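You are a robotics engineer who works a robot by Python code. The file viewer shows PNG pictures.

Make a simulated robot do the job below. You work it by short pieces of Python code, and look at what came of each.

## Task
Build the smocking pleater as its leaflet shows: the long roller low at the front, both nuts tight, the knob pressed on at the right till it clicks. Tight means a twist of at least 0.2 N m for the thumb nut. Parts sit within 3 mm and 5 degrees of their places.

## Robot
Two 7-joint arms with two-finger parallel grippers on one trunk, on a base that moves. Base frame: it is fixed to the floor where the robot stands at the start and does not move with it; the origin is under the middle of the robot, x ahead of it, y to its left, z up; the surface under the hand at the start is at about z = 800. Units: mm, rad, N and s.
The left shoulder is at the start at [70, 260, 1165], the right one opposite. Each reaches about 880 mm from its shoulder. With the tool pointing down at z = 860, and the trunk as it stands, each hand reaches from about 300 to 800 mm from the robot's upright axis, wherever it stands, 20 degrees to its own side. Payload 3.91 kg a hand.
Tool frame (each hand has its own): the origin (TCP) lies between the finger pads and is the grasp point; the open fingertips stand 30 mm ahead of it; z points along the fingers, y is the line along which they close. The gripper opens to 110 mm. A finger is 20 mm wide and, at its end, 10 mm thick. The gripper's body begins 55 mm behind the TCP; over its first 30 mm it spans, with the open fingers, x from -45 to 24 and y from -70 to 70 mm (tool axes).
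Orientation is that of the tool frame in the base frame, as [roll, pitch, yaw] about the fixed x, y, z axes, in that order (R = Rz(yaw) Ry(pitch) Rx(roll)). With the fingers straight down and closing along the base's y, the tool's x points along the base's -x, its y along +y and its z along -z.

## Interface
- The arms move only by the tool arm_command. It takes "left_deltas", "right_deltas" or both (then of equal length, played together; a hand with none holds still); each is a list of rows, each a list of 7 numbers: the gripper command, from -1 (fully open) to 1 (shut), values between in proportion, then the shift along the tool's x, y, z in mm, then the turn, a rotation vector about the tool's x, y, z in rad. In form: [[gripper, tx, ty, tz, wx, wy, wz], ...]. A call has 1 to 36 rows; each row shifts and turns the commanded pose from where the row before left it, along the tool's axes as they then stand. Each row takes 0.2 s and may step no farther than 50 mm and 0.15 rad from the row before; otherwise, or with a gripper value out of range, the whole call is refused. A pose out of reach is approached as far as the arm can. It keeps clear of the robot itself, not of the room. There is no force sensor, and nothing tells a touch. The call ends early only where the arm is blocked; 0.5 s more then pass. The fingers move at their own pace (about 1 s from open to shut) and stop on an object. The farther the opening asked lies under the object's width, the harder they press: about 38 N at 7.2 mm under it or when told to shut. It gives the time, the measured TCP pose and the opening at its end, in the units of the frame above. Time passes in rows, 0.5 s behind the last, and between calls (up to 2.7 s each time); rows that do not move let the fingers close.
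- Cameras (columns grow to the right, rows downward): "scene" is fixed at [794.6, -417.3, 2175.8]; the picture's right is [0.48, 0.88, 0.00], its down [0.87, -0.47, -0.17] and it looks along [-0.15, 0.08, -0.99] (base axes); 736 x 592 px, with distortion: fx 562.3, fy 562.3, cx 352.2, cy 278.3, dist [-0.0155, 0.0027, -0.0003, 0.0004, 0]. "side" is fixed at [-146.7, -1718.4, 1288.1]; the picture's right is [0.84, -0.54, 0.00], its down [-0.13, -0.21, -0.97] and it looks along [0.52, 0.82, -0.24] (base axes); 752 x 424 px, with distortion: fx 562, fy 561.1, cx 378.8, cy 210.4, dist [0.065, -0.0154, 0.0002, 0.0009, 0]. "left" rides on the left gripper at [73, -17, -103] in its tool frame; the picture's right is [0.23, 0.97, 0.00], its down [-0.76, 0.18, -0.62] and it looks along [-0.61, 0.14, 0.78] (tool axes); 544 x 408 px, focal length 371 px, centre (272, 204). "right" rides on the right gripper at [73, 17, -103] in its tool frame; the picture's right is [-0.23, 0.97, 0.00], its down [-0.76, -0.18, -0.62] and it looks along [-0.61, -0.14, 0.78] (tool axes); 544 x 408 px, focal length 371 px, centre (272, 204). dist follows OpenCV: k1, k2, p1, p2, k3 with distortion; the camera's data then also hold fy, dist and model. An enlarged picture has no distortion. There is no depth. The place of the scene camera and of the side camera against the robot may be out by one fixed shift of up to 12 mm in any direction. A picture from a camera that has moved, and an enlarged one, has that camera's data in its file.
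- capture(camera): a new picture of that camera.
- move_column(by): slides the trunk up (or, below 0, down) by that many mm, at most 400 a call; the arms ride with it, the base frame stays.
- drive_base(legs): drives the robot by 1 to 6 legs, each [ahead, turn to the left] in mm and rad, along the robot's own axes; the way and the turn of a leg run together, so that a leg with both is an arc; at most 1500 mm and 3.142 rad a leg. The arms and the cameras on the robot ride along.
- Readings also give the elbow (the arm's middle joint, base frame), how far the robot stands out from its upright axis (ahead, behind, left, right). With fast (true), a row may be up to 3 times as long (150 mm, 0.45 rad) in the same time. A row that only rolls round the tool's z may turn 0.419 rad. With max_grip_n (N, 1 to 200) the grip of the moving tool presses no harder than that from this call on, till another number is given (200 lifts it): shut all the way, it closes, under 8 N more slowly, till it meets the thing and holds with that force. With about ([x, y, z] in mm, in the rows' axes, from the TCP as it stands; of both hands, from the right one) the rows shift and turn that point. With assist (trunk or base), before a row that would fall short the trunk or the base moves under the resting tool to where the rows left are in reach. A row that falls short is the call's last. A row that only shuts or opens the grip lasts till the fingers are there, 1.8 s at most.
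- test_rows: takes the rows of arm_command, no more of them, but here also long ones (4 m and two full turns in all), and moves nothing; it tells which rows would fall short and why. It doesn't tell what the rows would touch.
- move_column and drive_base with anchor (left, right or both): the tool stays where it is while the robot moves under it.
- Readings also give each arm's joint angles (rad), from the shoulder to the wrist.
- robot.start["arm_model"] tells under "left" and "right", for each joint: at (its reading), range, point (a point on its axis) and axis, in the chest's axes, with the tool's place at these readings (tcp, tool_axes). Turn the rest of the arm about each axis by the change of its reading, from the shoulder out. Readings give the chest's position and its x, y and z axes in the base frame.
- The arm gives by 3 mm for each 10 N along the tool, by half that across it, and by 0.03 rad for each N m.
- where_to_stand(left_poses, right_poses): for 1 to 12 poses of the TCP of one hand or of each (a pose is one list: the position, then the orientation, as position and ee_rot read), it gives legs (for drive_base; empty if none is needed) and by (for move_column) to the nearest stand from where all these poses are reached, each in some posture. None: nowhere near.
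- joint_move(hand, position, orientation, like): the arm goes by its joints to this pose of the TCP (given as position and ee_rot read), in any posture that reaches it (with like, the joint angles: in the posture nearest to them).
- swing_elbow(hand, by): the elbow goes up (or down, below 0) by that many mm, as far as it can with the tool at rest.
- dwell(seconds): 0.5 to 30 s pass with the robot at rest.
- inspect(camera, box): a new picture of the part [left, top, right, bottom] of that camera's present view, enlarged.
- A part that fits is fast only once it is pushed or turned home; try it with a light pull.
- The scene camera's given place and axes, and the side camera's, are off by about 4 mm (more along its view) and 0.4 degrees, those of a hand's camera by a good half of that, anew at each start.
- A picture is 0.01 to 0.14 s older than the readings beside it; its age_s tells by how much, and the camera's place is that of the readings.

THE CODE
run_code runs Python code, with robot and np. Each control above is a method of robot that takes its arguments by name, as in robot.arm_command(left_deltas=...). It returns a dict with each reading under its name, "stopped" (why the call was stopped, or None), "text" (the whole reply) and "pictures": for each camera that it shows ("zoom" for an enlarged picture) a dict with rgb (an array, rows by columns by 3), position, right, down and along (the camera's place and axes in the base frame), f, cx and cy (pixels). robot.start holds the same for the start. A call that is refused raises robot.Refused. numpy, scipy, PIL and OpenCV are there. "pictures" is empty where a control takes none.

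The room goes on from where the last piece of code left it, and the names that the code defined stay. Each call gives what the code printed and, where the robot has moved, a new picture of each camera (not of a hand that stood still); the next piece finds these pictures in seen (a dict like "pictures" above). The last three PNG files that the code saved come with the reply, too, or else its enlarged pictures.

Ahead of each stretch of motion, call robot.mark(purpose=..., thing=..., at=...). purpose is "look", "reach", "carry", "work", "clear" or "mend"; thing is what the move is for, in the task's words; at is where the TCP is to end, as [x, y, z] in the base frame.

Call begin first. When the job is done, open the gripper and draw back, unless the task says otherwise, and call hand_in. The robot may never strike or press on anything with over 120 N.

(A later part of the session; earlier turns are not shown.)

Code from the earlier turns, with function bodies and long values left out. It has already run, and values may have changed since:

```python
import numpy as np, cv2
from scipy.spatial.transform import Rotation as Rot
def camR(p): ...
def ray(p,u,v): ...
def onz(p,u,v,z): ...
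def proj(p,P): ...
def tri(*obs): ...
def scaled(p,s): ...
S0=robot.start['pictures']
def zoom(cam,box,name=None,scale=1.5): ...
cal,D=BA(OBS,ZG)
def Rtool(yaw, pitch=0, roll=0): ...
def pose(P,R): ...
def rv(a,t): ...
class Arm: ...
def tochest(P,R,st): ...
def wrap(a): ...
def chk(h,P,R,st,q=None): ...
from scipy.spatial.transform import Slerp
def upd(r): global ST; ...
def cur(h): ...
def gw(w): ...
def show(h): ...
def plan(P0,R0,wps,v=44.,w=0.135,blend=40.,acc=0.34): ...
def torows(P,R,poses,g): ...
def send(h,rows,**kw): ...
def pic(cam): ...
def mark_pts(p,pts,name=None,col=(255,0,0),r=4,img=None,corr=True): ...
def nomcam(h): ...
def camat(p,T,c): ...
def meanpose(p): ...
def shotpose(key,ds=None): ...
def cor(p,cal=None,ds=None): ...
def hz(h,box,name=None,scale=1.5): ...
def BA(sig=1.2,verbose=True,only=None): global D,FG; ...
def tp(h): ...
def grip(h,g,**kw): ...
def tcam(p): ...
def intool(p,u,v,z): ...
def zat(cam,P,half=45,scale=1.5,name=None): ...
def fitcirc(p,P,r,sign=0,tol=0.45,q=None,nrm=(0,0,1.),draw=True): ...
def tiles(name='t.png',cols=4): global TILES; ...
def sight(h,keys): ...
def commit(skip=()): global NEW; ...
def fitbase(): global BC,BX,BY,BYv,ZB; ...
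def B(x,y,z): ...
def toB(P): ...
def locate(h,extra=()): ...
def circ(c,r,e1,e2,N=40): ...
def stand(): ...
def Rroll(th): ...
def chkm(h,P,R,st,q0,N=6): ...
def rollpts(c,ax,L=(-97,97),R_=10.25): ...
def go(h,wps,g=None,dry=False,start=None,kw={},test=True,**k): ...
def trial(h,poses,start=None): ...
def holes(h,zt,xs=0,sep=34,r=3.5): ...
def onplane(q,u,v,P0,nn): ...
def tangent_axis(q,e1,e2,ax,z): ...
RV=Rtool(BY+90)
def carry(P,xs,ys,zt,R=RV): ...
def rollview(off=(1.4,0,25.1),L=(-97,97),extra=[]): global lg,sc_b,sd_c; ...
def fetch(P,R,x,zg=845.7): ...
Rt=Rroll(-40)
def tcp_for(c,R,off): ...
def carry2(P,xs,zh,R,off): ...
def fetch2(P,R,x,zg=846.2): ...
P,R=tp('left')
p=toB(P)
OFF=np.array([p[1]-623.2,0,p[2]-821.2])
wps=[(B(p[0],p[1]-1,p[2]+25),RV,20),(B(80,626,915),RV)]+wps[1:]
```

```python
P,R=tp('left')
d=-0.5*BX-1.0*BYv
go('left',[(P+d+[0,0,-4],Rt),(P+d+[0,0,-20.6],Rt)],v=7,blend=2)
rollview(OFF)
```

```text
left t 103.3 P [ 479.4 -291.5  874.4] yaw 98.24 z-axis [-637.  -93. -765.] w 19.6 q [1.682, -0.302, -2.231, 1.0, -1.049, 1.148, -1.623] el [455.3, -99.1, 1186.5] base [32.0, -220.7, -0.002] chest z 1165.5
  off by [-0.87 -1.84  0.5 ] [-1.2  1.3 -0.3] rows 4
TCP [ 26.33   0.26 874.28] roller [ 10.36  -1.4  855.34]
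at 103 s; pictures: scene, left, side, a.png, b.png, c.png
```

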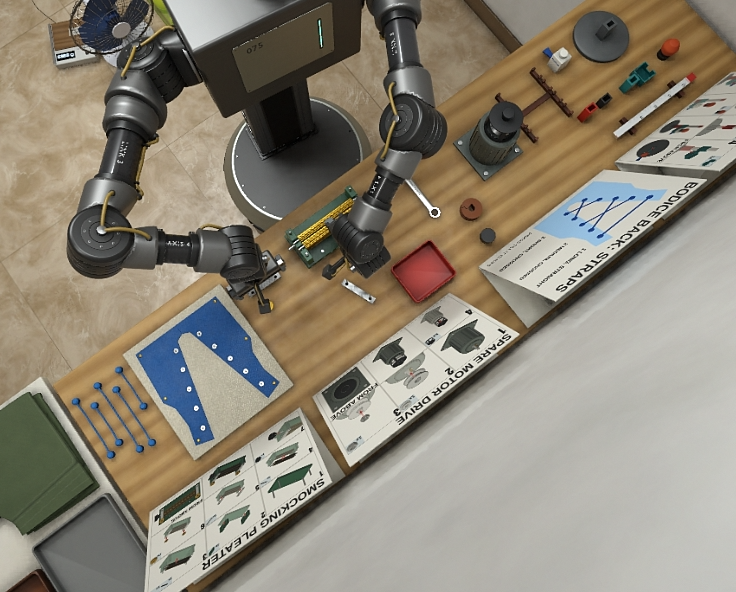

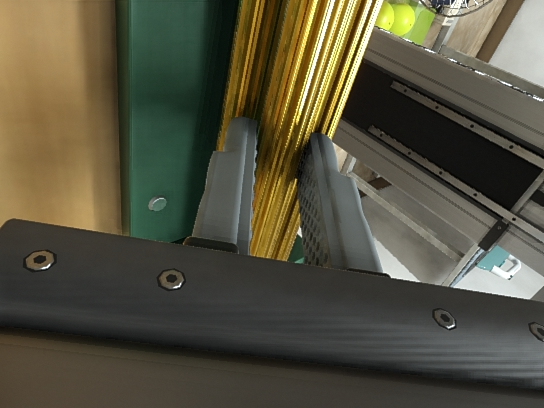

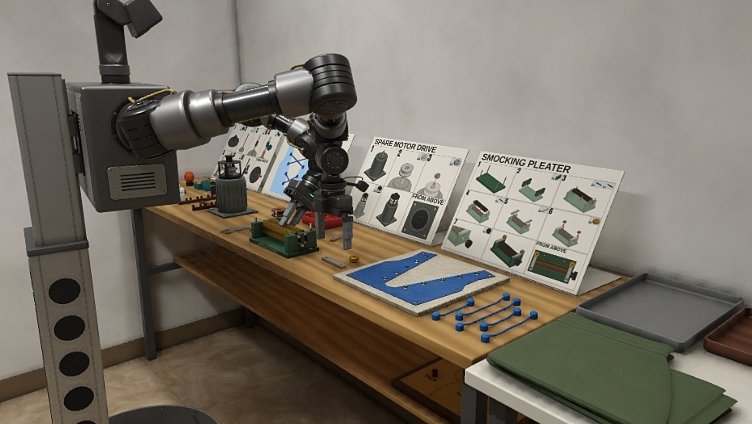

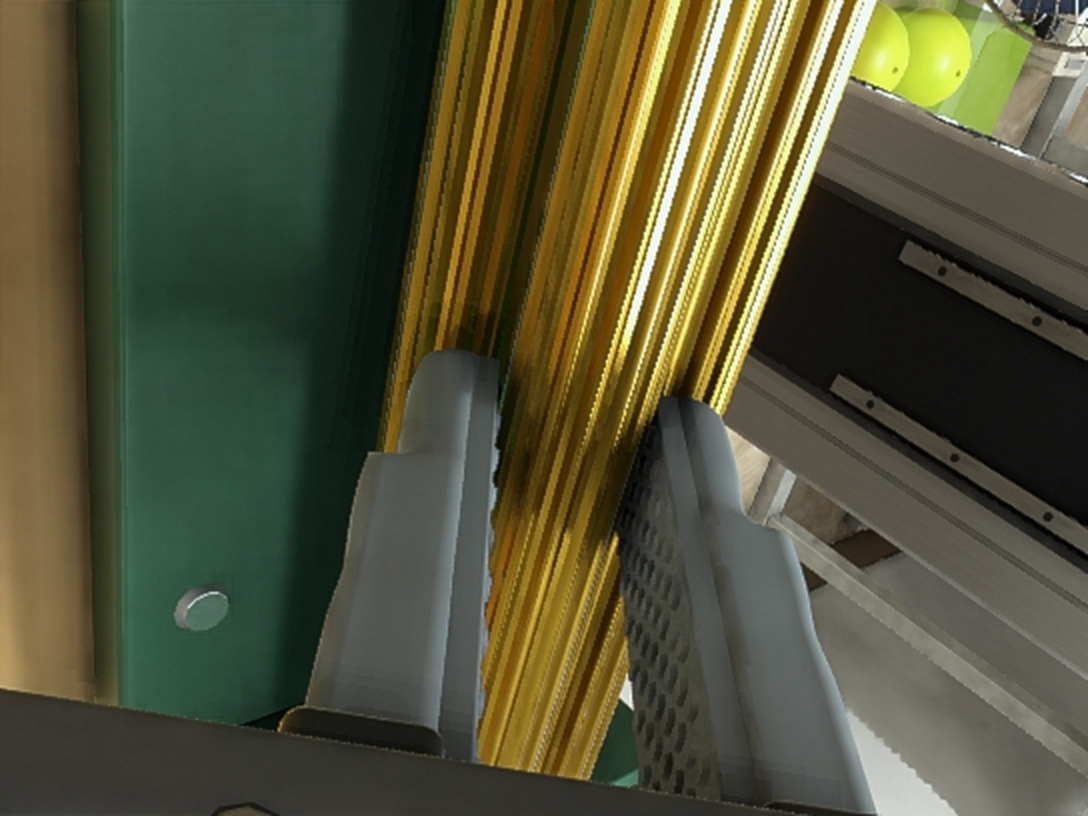

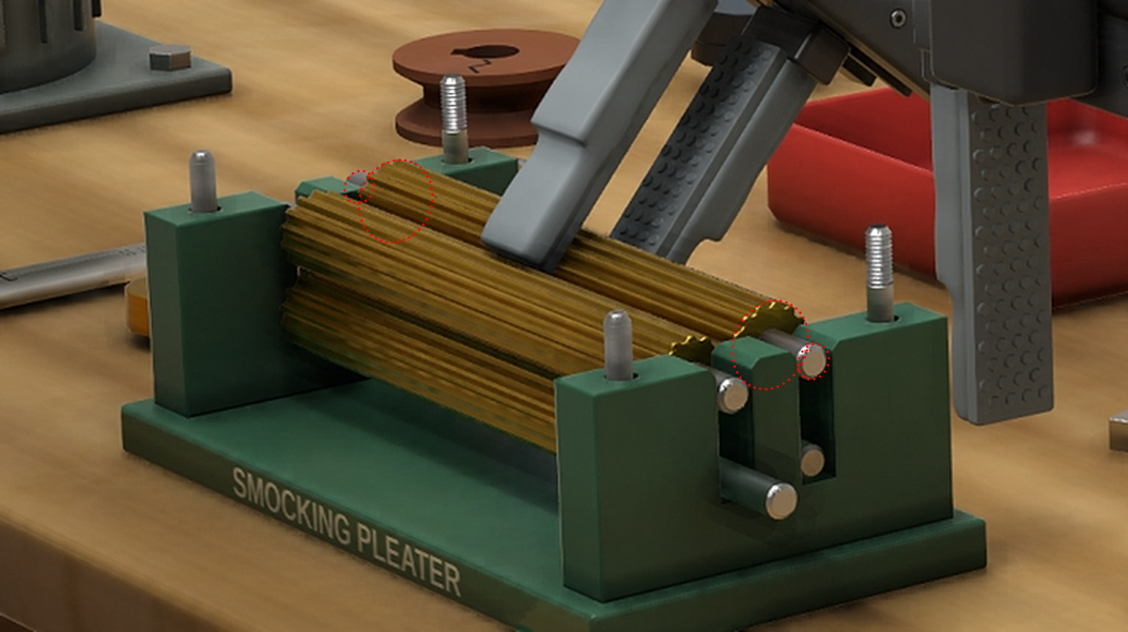

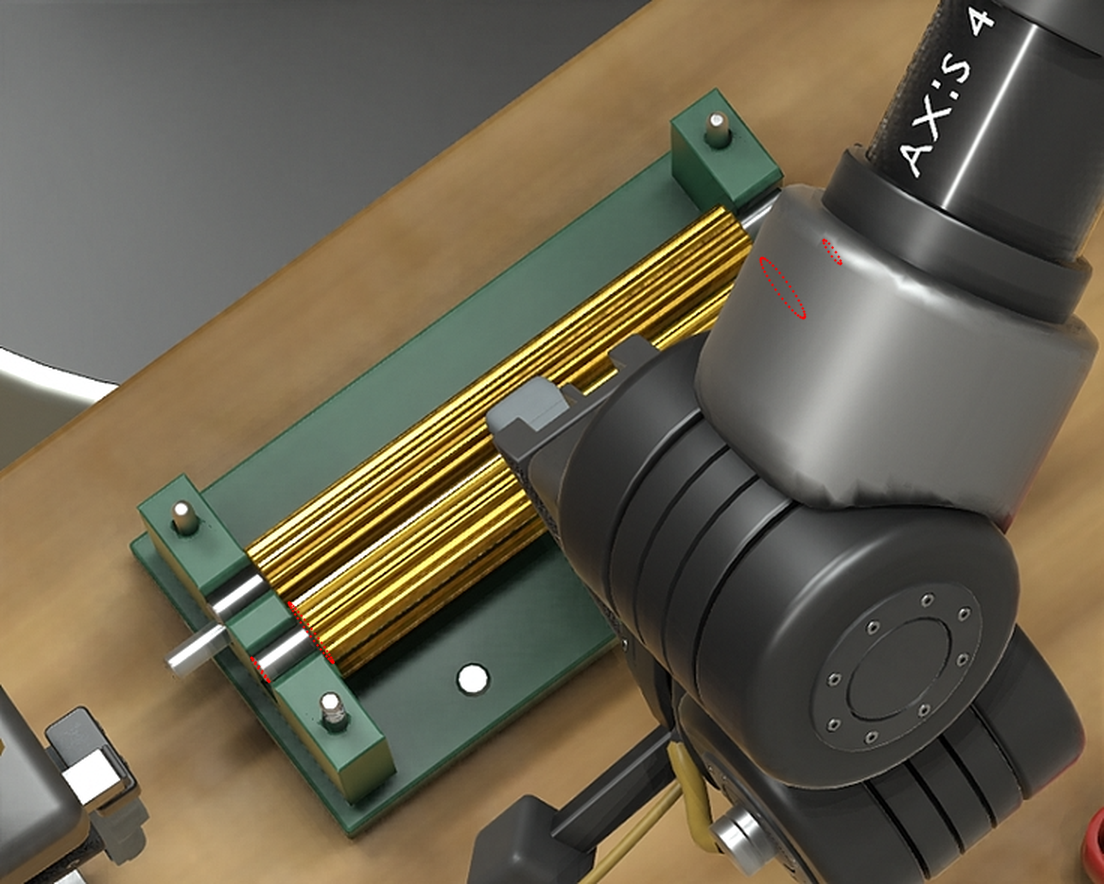

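```python
P,R=tp('left')
wps=[(P-R[:,2]*28,R),(P-R[:,2]*45+[0,0,35],R),(B(45,150,965),Rtool(BY+115)),(B(40,315,960),Rtool(BY+180))]
go('left',wps,dry=True,blend=35)
robot.mark(purpose='clear',thing='last short roller',at=[float(v) for v in wps[-1][0]])
grip('left',gw(31))
go('left',wps,start=(P,R),blend=35,g=lambda u:gw(31 if u<1.5 else 46))
sd_c=zoom('side',[240,205,330,256],'b.png'); sc_b=zoom('scene',[270,175,393,274],'c.png')
```

```text
20 rows every row is in reach
left t 103.8 P [ 479.2 -290.   873.9] yaw 98.24 z-axis [-637.  -93. -765.] w 31.5 q [1.682, -0.3, -2.227, 1.004, -1.051, 1.145, -1.621] el [455.3, -99.1, 1186.5] base [32.0, -220.7, -0.002] chest z 1165.5
left t 108.3 P [445.5  23.3 958.1] yaw -171.46 z-axis [    2.    -1. -1000.] w 46.3 q [2.053, 0.648, -2.03, 2.3, -1.203, 0.182, 0.187] el [392.2, 242.5, 1302.1] base [32.0, -220.7, -0.002] chest z 1165.9
  off by [-2.86  0.78 -1.9 ] [-1.3 -2.2  4.9] rows 20
at 108 s; pictures: scene, left, side, b.png, c.png
```

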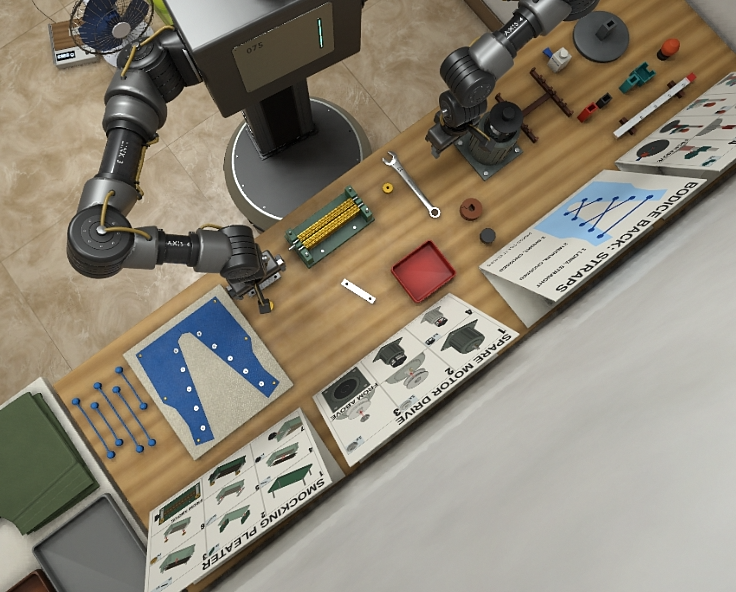

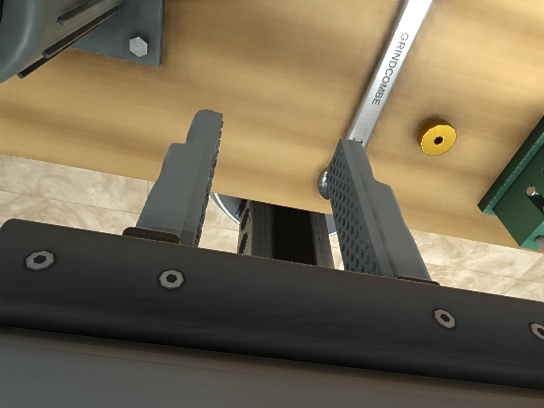

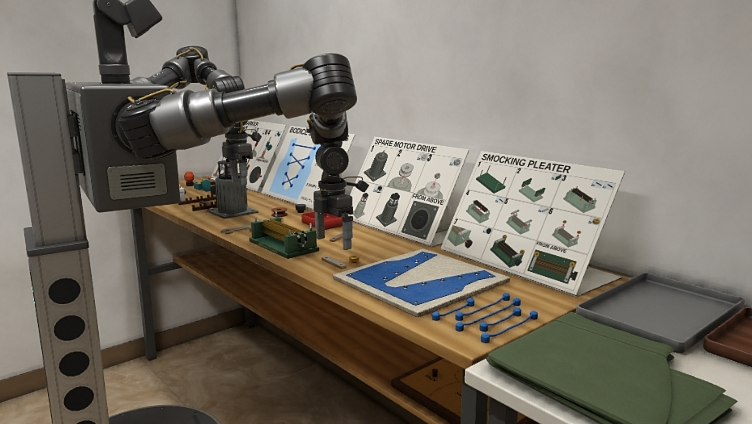

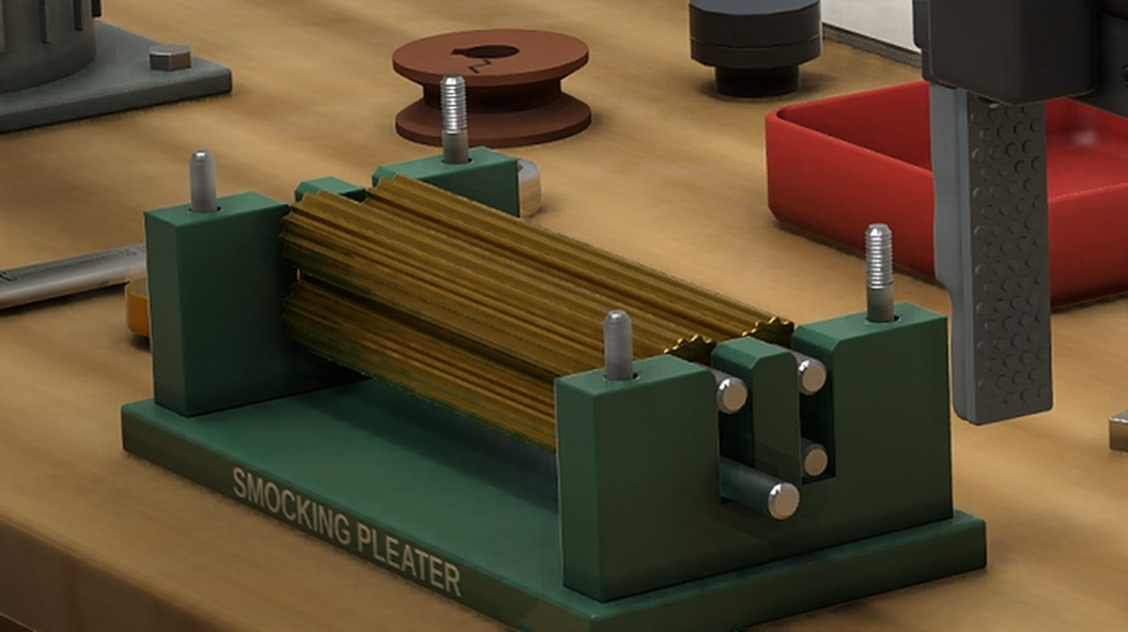

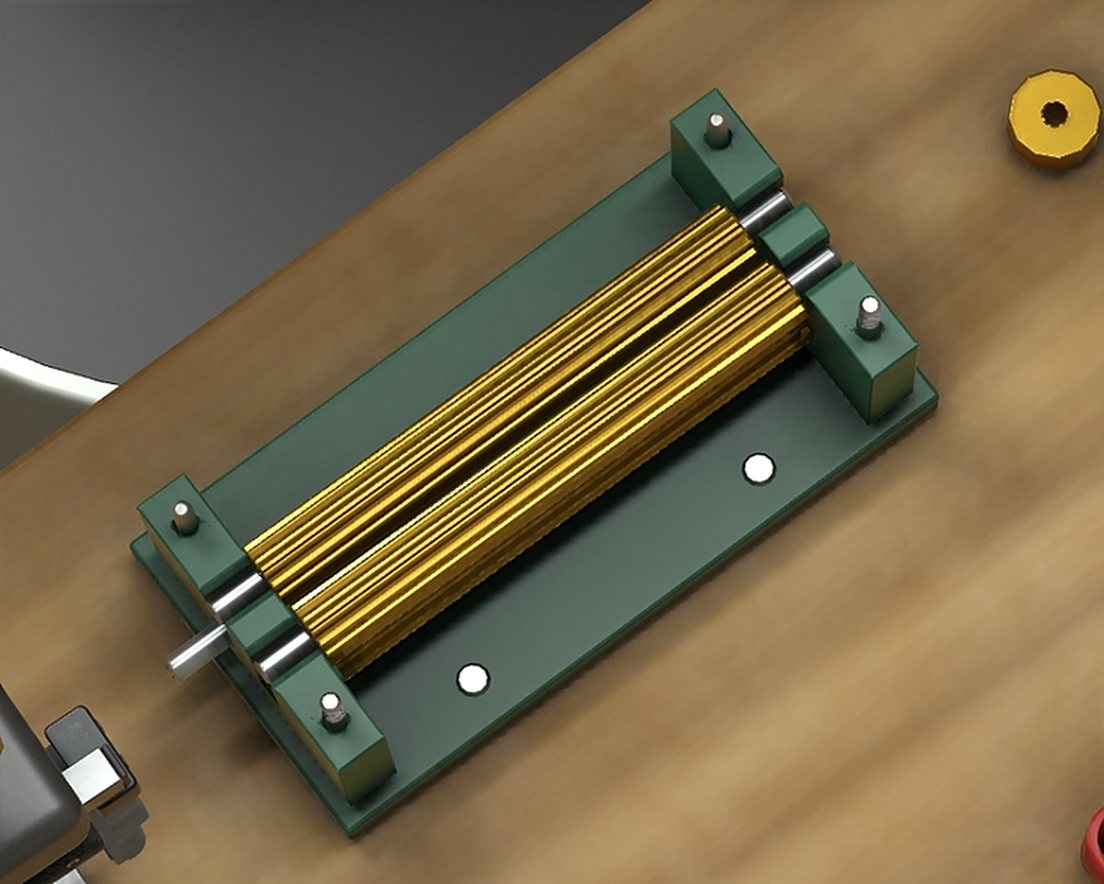

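```python
NEW=[]; sight('right',['barB1','barB2']); P,R=locate('right'); tiles(); commit()
BB=(D['barB1']+D['barB2'])/2; d=D['barB1']-D['barB2']; YB=np.degrees(np.arctan2(d[1],d[0])); print(BB,YB,P)
r_h=hz('right',[0,0,544,408],scale=2); Rg=Rtool(YB+90); Pg=np.array([BB[0],BB[1],831])
mark_pts(r_h,[Pg+Rg@[x,y,30] for x in(-10,10) for y in(-65,-55,55,65)],'a.png')
q=cor(r_h); print('mat edge',[onz(q,u,v,799) for u,v in[(890,20),(888,150)]],'bar corners',[Rg.T@(onz(q,u,v,807.85)-Pg) for u,v in[(362,212),(383,267),(725,133),(731,190)]])
```

```text
right barB1 shift [0.07 0.03 0.  ] r 3.97
right barB2 shift [0.12 0.18 0.  ] r 3.98
shot fix [ 0.02 -0.11  0.27 -0.11 -0.01 -0.21] res 0.44999999999999996
[ 501.53 -505.59  807.86] 96.05001234127155 [ 502.68 -505.25  884.9 ]
mat edge [array([ 531.02, -587.77,  799.  ]), array([ 500.92, -592.02,  799.  ])] bar corners [array([  8.8 , -44.9 ,  23.15]), array([ -6.8 , -45.34,  23.15]), array([ 7.33, 45.11, 23.15]), array([-6.97, 45.4 , 23.15])]
at 108 s; pictures: t.png, a.png
```

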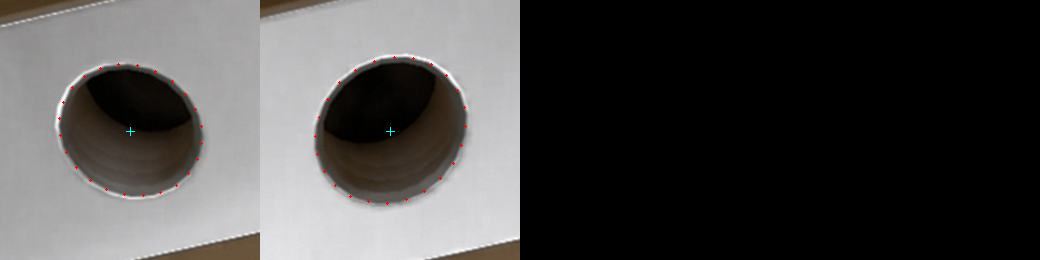

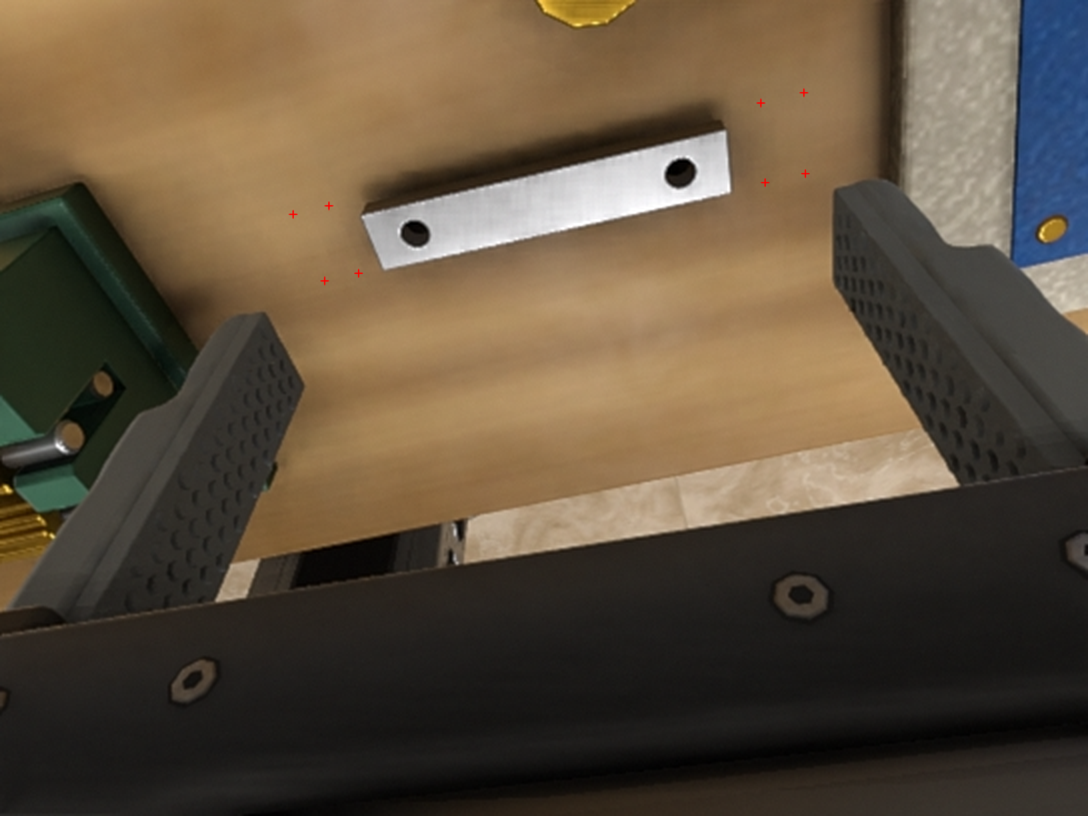

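```python
robot.mark(purpose='reach',thing='near top bar',at=[float(v) for v in Pg])
go('right',[(Pg,Rg)],v=20,g=gw(106))
print('tips z',tp('right')[0][2]-30)
grip('right',1.0)
P,R=cur('right'); H=holes('right',P[2]-807.85,r=3.9); tiles()
r_h=hz('right',[100,40,460,310],'a.png',scale=2)
```

```text
right t 109.6 P [ 502.6 -504.6  832.2] yaw -173.98 z-axis [    3.     4. -1000.] w 105.5 q [1.761, 0.641, -2.166, 1.95, -1.068, -0.03, -0.428] el [414.5, -688.7, 1213.0] base [32.0, -220.7, -0.002] chest z 1167.7
  off by [1.07 0.99 1.2 ] [ 3.9 -2.6 -0.6] rows 5
tips z 802.2
right t 110.7 P [ 502.2 -504.4  832.1] yaw -173.75 z-axis [   -3.     7. -1000.] w 91.8 q [1.759, 0.644, -2.164, 1.95, -1.065, -0.024, -0.436] el [410.0, -691.6, 1210.1] base [32.0, -220.7, -0.002] chest z 1167.7
holes in tool [ -0.25 -34.05  24.25] [-0.76 34.11 24.25] scaled to 68: [ -0.09 -33.93  23.97] [-0.6  34.07 23.97]
at 111 s; pictures: scene, right, side, t.png, a.png
```

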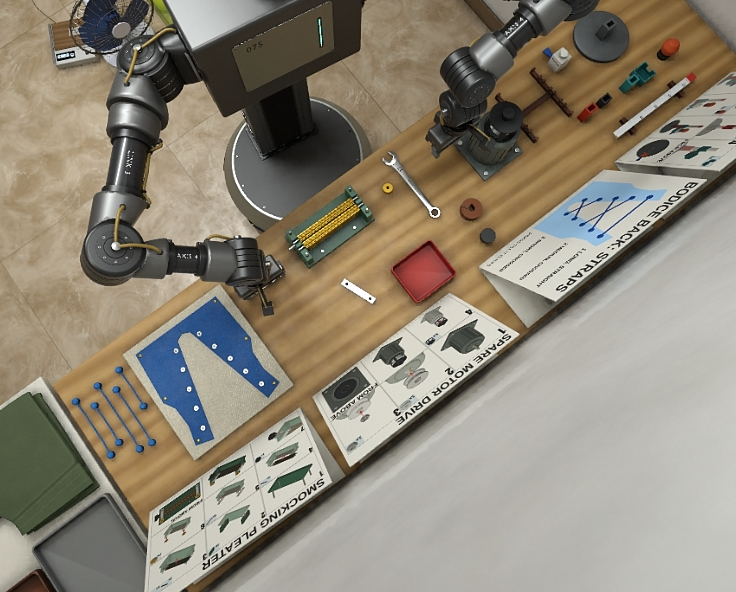

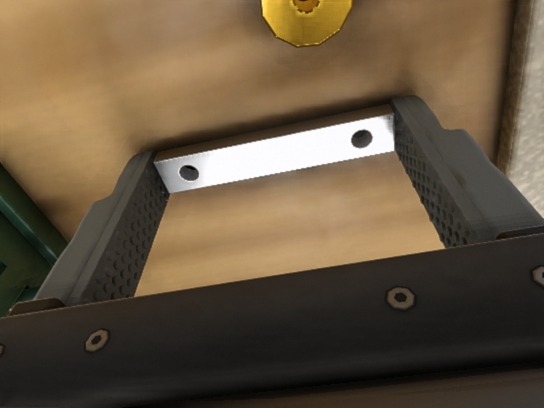

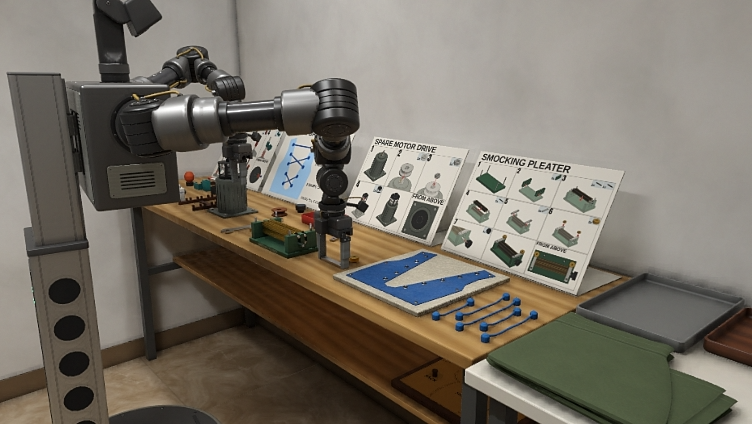

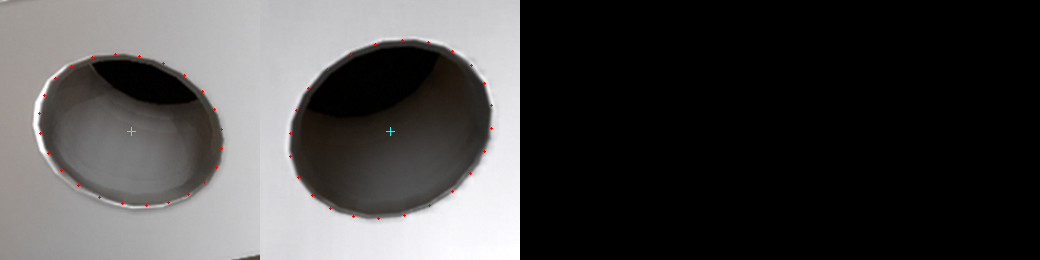

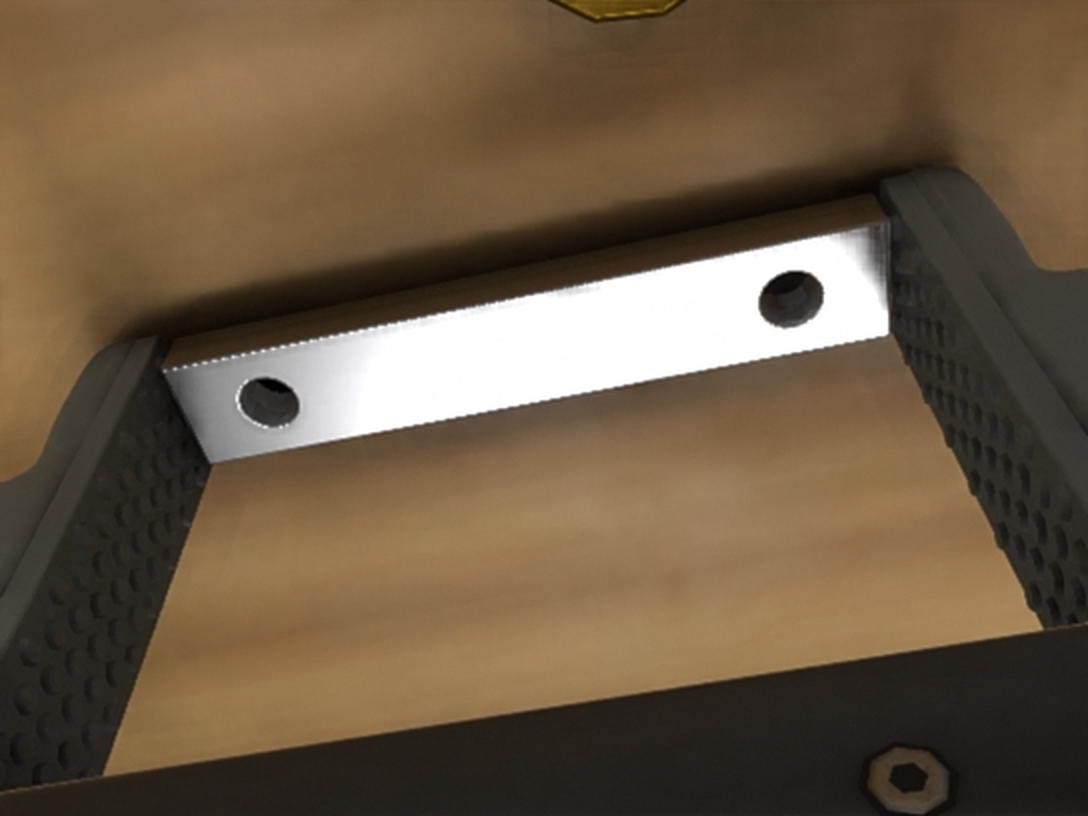

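```python
def barpose(H,ys,zb):
    """tool pose that puts the held holes on the pins at local y=ys, the bar's underside at zb"""
    d=H[1]-H[0]; a=np.degrees(np.arctan2(d[0],d[1]))
    best=min([Rtool(BY+90+s*a) for s in(1,-1)],key=lambda R:abs((R@d)@BYv))
    return B(0,ys,zb)-best@((H[0]+H[1])/2+[0,0,8.5]),best
Pt,Rb=barpose(H,-90,883); print(toB(Pt))
robot.mark(purpose='carry',thing='top bar onto the right end frame',at=[float(v) for v in barpose(H,-90,859)[0]])
P,R=tp('right')
go('right',[(P+[0,0,85],Rtool(YB+75)),(Pt+[0,0,20],Rb),(Pt,Rb,12)],blend=35)
def barcheck(ys):
    global H,NEW,sd_c
    H=holes('right',H[0][2],r=3.9); NEW=[]
    P,R=cur('right'); r_h=hz('right',[60,20,484,338],scale=2); P,R=tp('right')
    pts=[]
    for x,z in((-34,D['pFR'][2]),(34,D['pBR'][2])): pts+=circ(B(x,ys,858.9),3,BX,BYv,16)+circ(B(x,ys,z-2),3,BX,BYv,16)
    mark_pts(r_h,pts+[B(x,ys+s*8,858.9) for x in(-46,46,-17,17,-4,4) for s in(-1,1)],'a.png',r=2)
    print('TCP',toB(P),'holes below',[toB(P+R@(h_+[0,0,8.5])) for h_ in H])
    sd_c=zoom('side',[240,195,330,246]); mark_pts(sd_c,[P+R@(h_+[0,0,z]) for h_ in H for z in(0,8.5)],'b.png'); tiles()
    return r_h
r_h=barcheck(-90)
```

```text
[  0.07 -90.34 915.47]
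right t 114.4 P [ 467.4 -386.   914.6] yaw 98.93 z-axis [    5.     3. -1000.] w 91.8 q [1.862, 0.41, -1.929, 2.126, -1.229, 0.099, 1.522] el [444.6, -608.0, 1255.9] base [32.0, -220.7, -0.002] chest z 1162.9
  off by [ 0.37 -1.64 -0.87] [ 2.8 -5.2  4.2] rows 16
holes in tool [ -0.05 -33.9   23.97] [-0.48 34.09 23.97] scaled to 68: [ -0.06 -33.91  23.99] [-0.49 34.09 23.99]
TCP [  0.05 -91.71 915.01] holes below [array([ 34.12, -91.17, 882.69]), array([-33.88, -91.52, 882.35])]
at 114 s; pictures: scene, right, side, a.png, b.png, t.png
```

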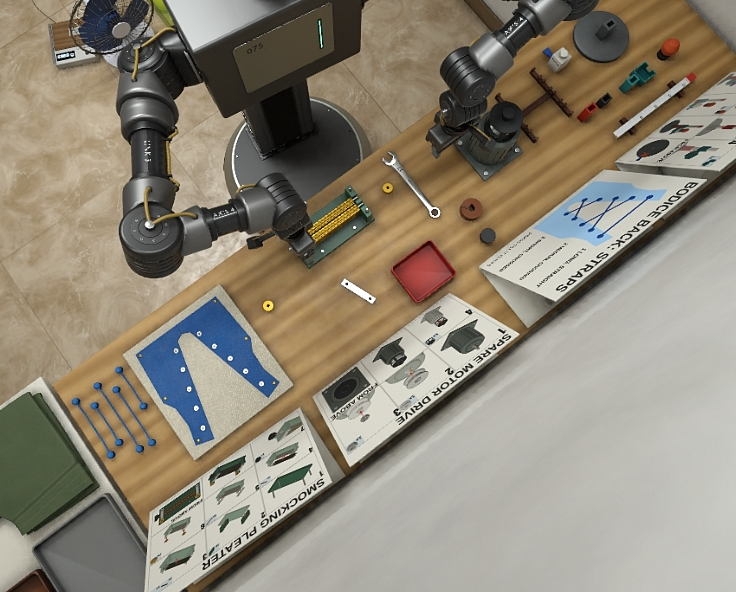

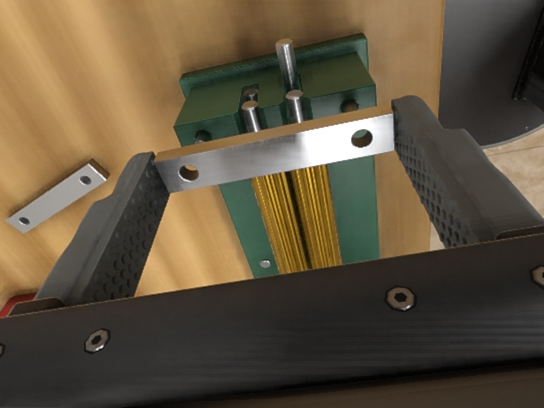

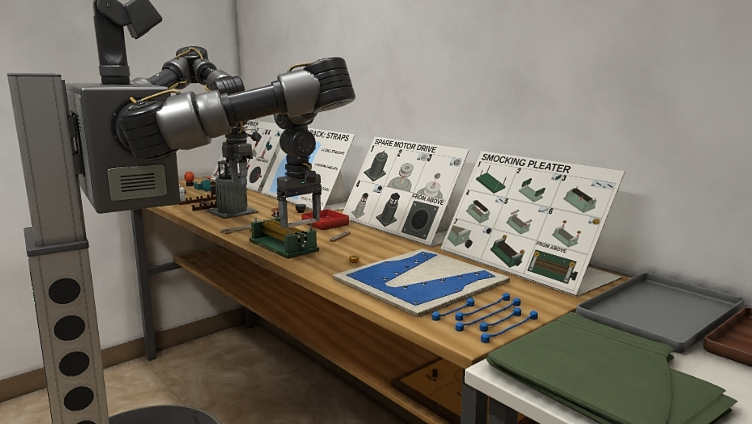

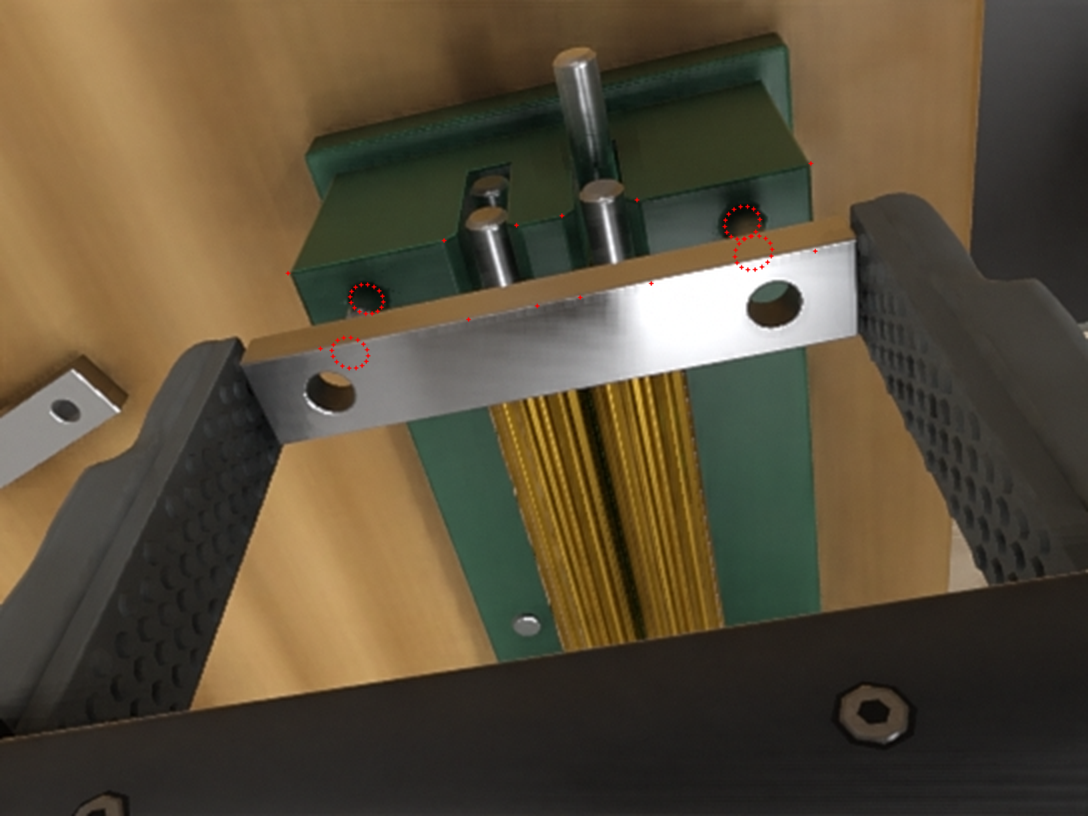

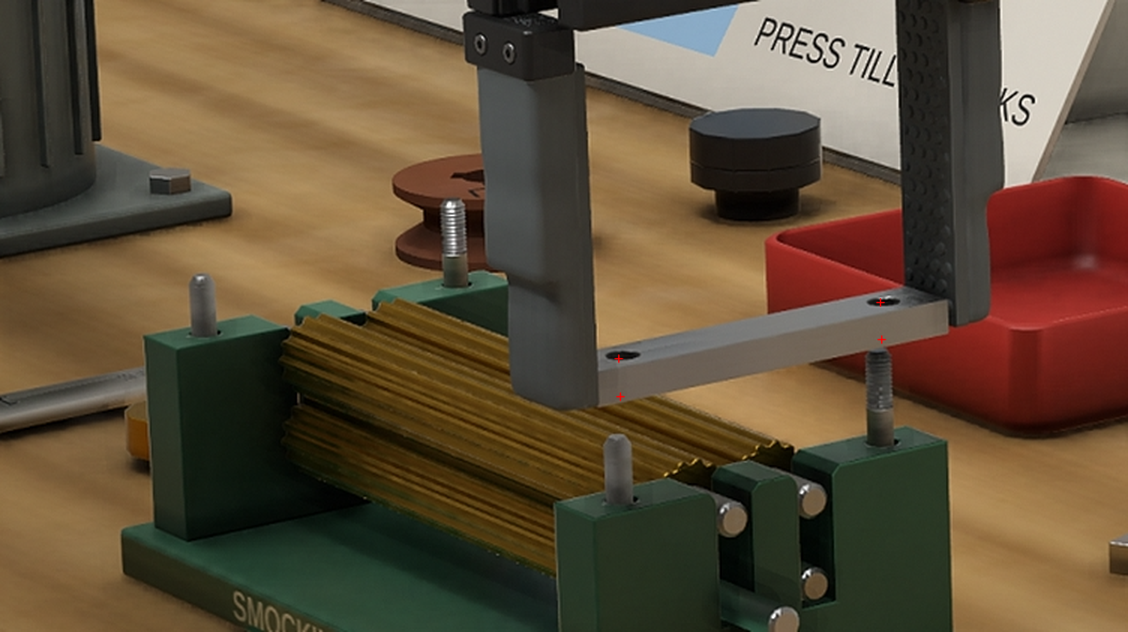

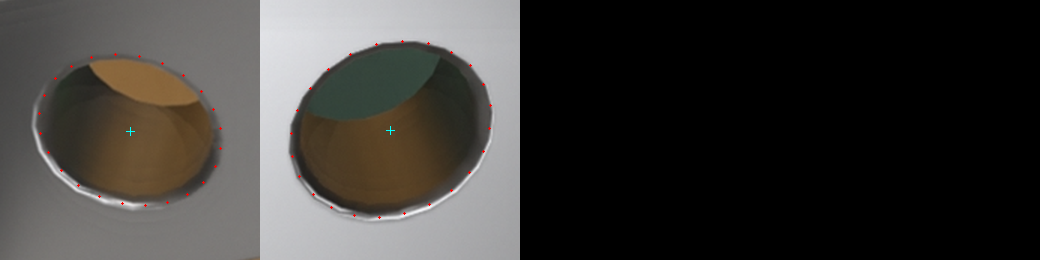

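```python
sight('right',['sL','barA1','barA2']); P,R=locate('right'); TILES=[]; commit()
print([toB(P+R@(h_+[0,0,8.5])) for h_ in H])
Pt,Rb=barpose(H,-90,881); Rm=Slerp([0,1],Rot.from_matrix([R,Rb]))(0.7).as_matrix()
c=(H[0]+H[1])/2+[0,0,8.5]
go('right',[(B(0,-90,881)-Rm@c,Rm),(B(0,-90,868)-Rm@c,Rm)],v=5,blend=1)
r_h=barcheck(-90)
```

```text
right sL shift [-0.12  1.32  0.  ] r 3.99
right barA1 shift [-0.08  0.86  0.  ] r 3.77
right barA2 shift [-0.06  0.92  0.  ] r 3.71
shot fix [ 0.16 -0.71 -0.26 -0.65 -0.59  0.12] res 1.2000000000000002
[array([ 34.2 , -91.92, 882.44]), array([-33.8 , -92.27, 882.06])]
right t 115.6 P [ 468.4 -383.8  900. ] yaw 98.35 z-axis [   -1.    -8. -1000.] w 91.8 q [1.833, 0.394, -1.941, 2.11, -1.227, 0.073, 1.527] el [448.7, -603.5, 1243.5] base [32.0, -220.7, -0.002] chest z 1162.9
  off by [ 1.41  0.52 -0.49] [-9.1  2.9 -6.2] rows 4
holes in tool [ -0.17 -33.87  23.99] [-0.48 34.1  23.99] scaled to 68: [ -0.2  -33.89  24.05] [-0.51 34.1  24.05]
TCP [  0.5  -89.49 900.43] holes below [array([ 34.33, -89.41, 867.81]), array([-33.67, -89.3 , 867.95])]
at 116 s; pictures: scene, right, side, a.png, b.png, t.png
```

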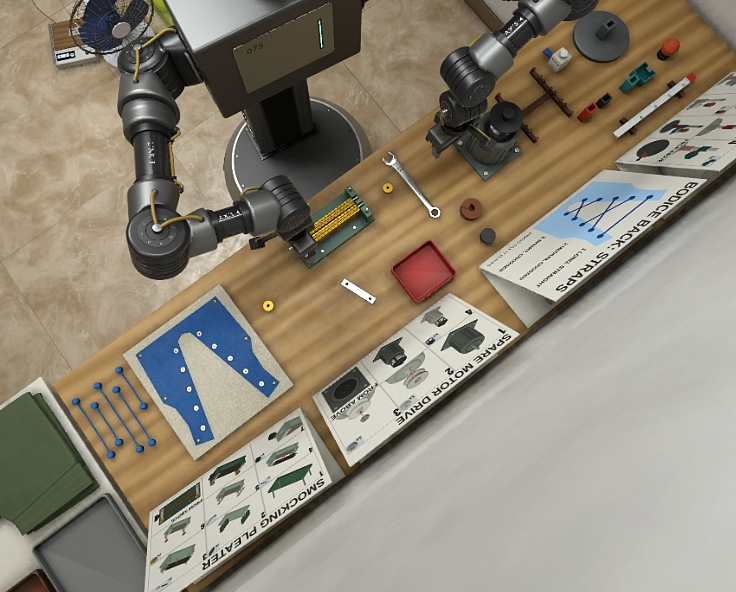

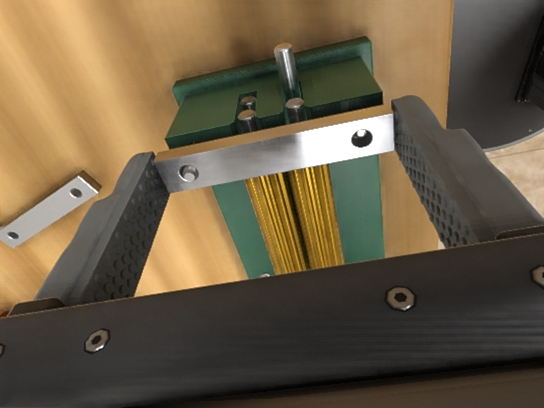

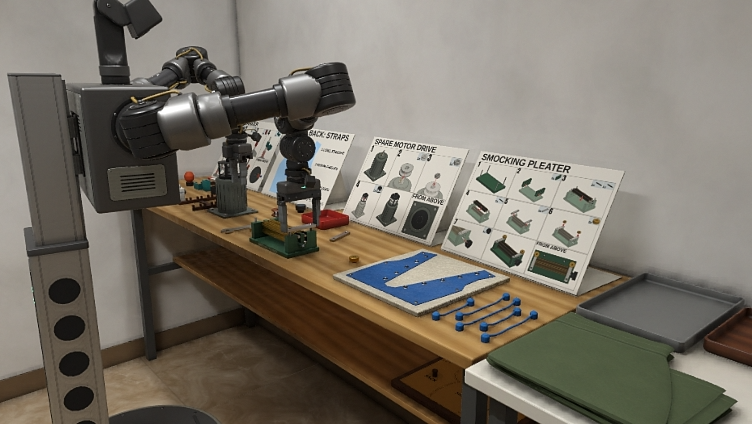

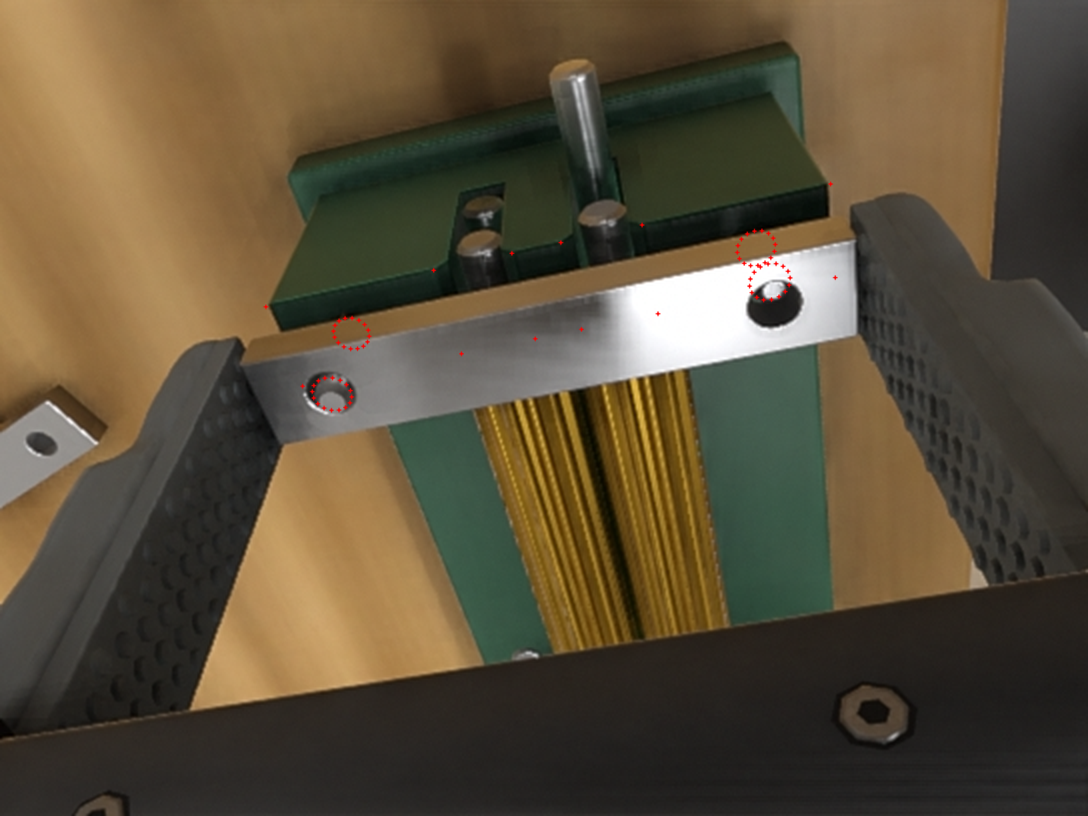

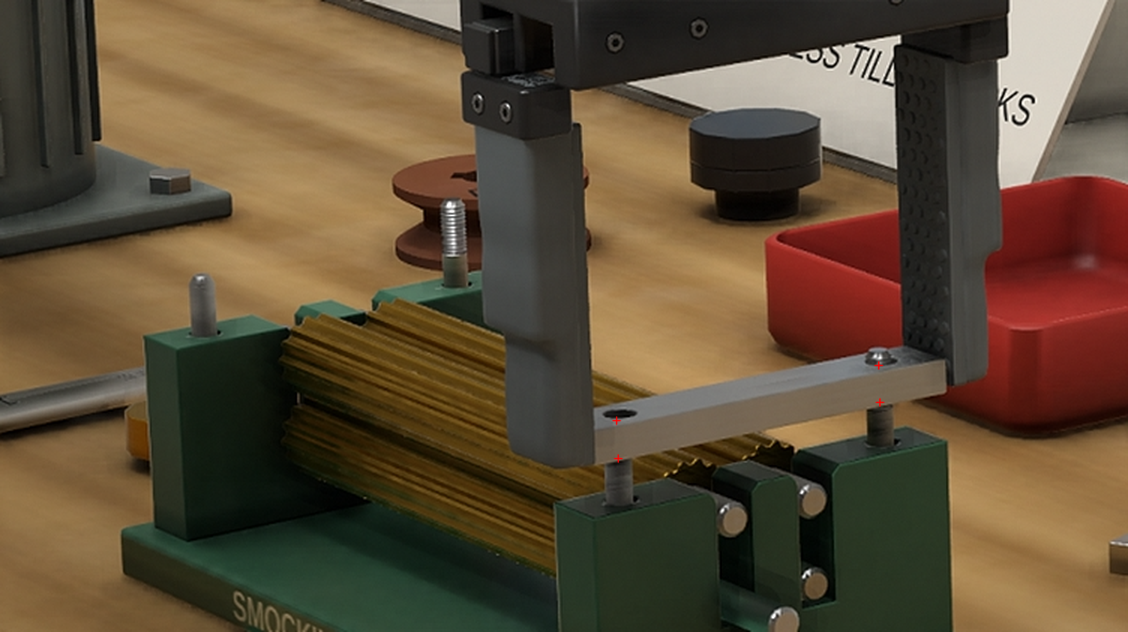

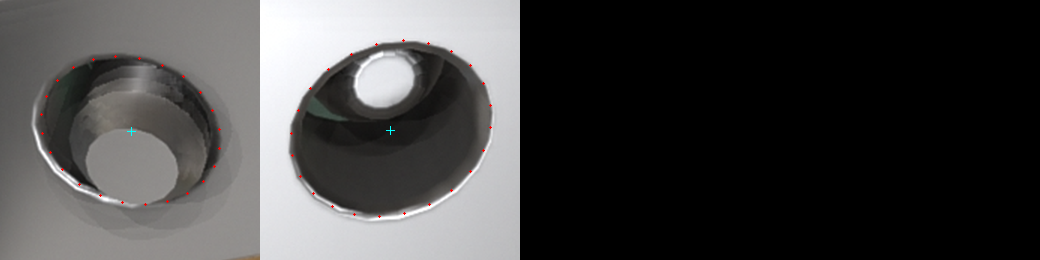

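```python
P,R=tp('right')
go('right',[(P+[0,0,-10.3]-0.3*BX-0.4*BYv,R)],v=6)
sd_c=zoom('side',[240,205,330,256],'b.png')
sc=cor(S0['scene']); print('tray rim',[onz(sc,u,v,830).round() for u,v in[(391,273),(413,301),(433,241),(456,274)]])
BA_=(D['barA1']+D['barA2'])/2; d=D['barA2']-D['barA1']; YA=np.degrees(np.arctan2(d[1],d[0])); print(BA_,YA)
```

```text
right t 116.6 P [ 466.7 -384.3  889.8] yaw 98.35 z-axis [   -1.    -8. -1000.] w 91.8 q [1.808, 0.393, -1.95, 2.105, -1.222, 0.049, 1.524] el [448.7, -600.6, 1238.1] base [32.0, -220.7, -0.002] chest z 1162.9
  off by [-0.4  -0.41 -0.33] [-1.2  0.4 -1.2] rows 3
tray rim [array([ 632., -221.,  830.]), array([ 717., -208.,  830.]), array([612., -91., 830.]), array([710., -83., 830.])]
[ 629.16 -310.06  807.83] 28.486103823719866
at 117 s; pictures: scene, right, side, b.png
```

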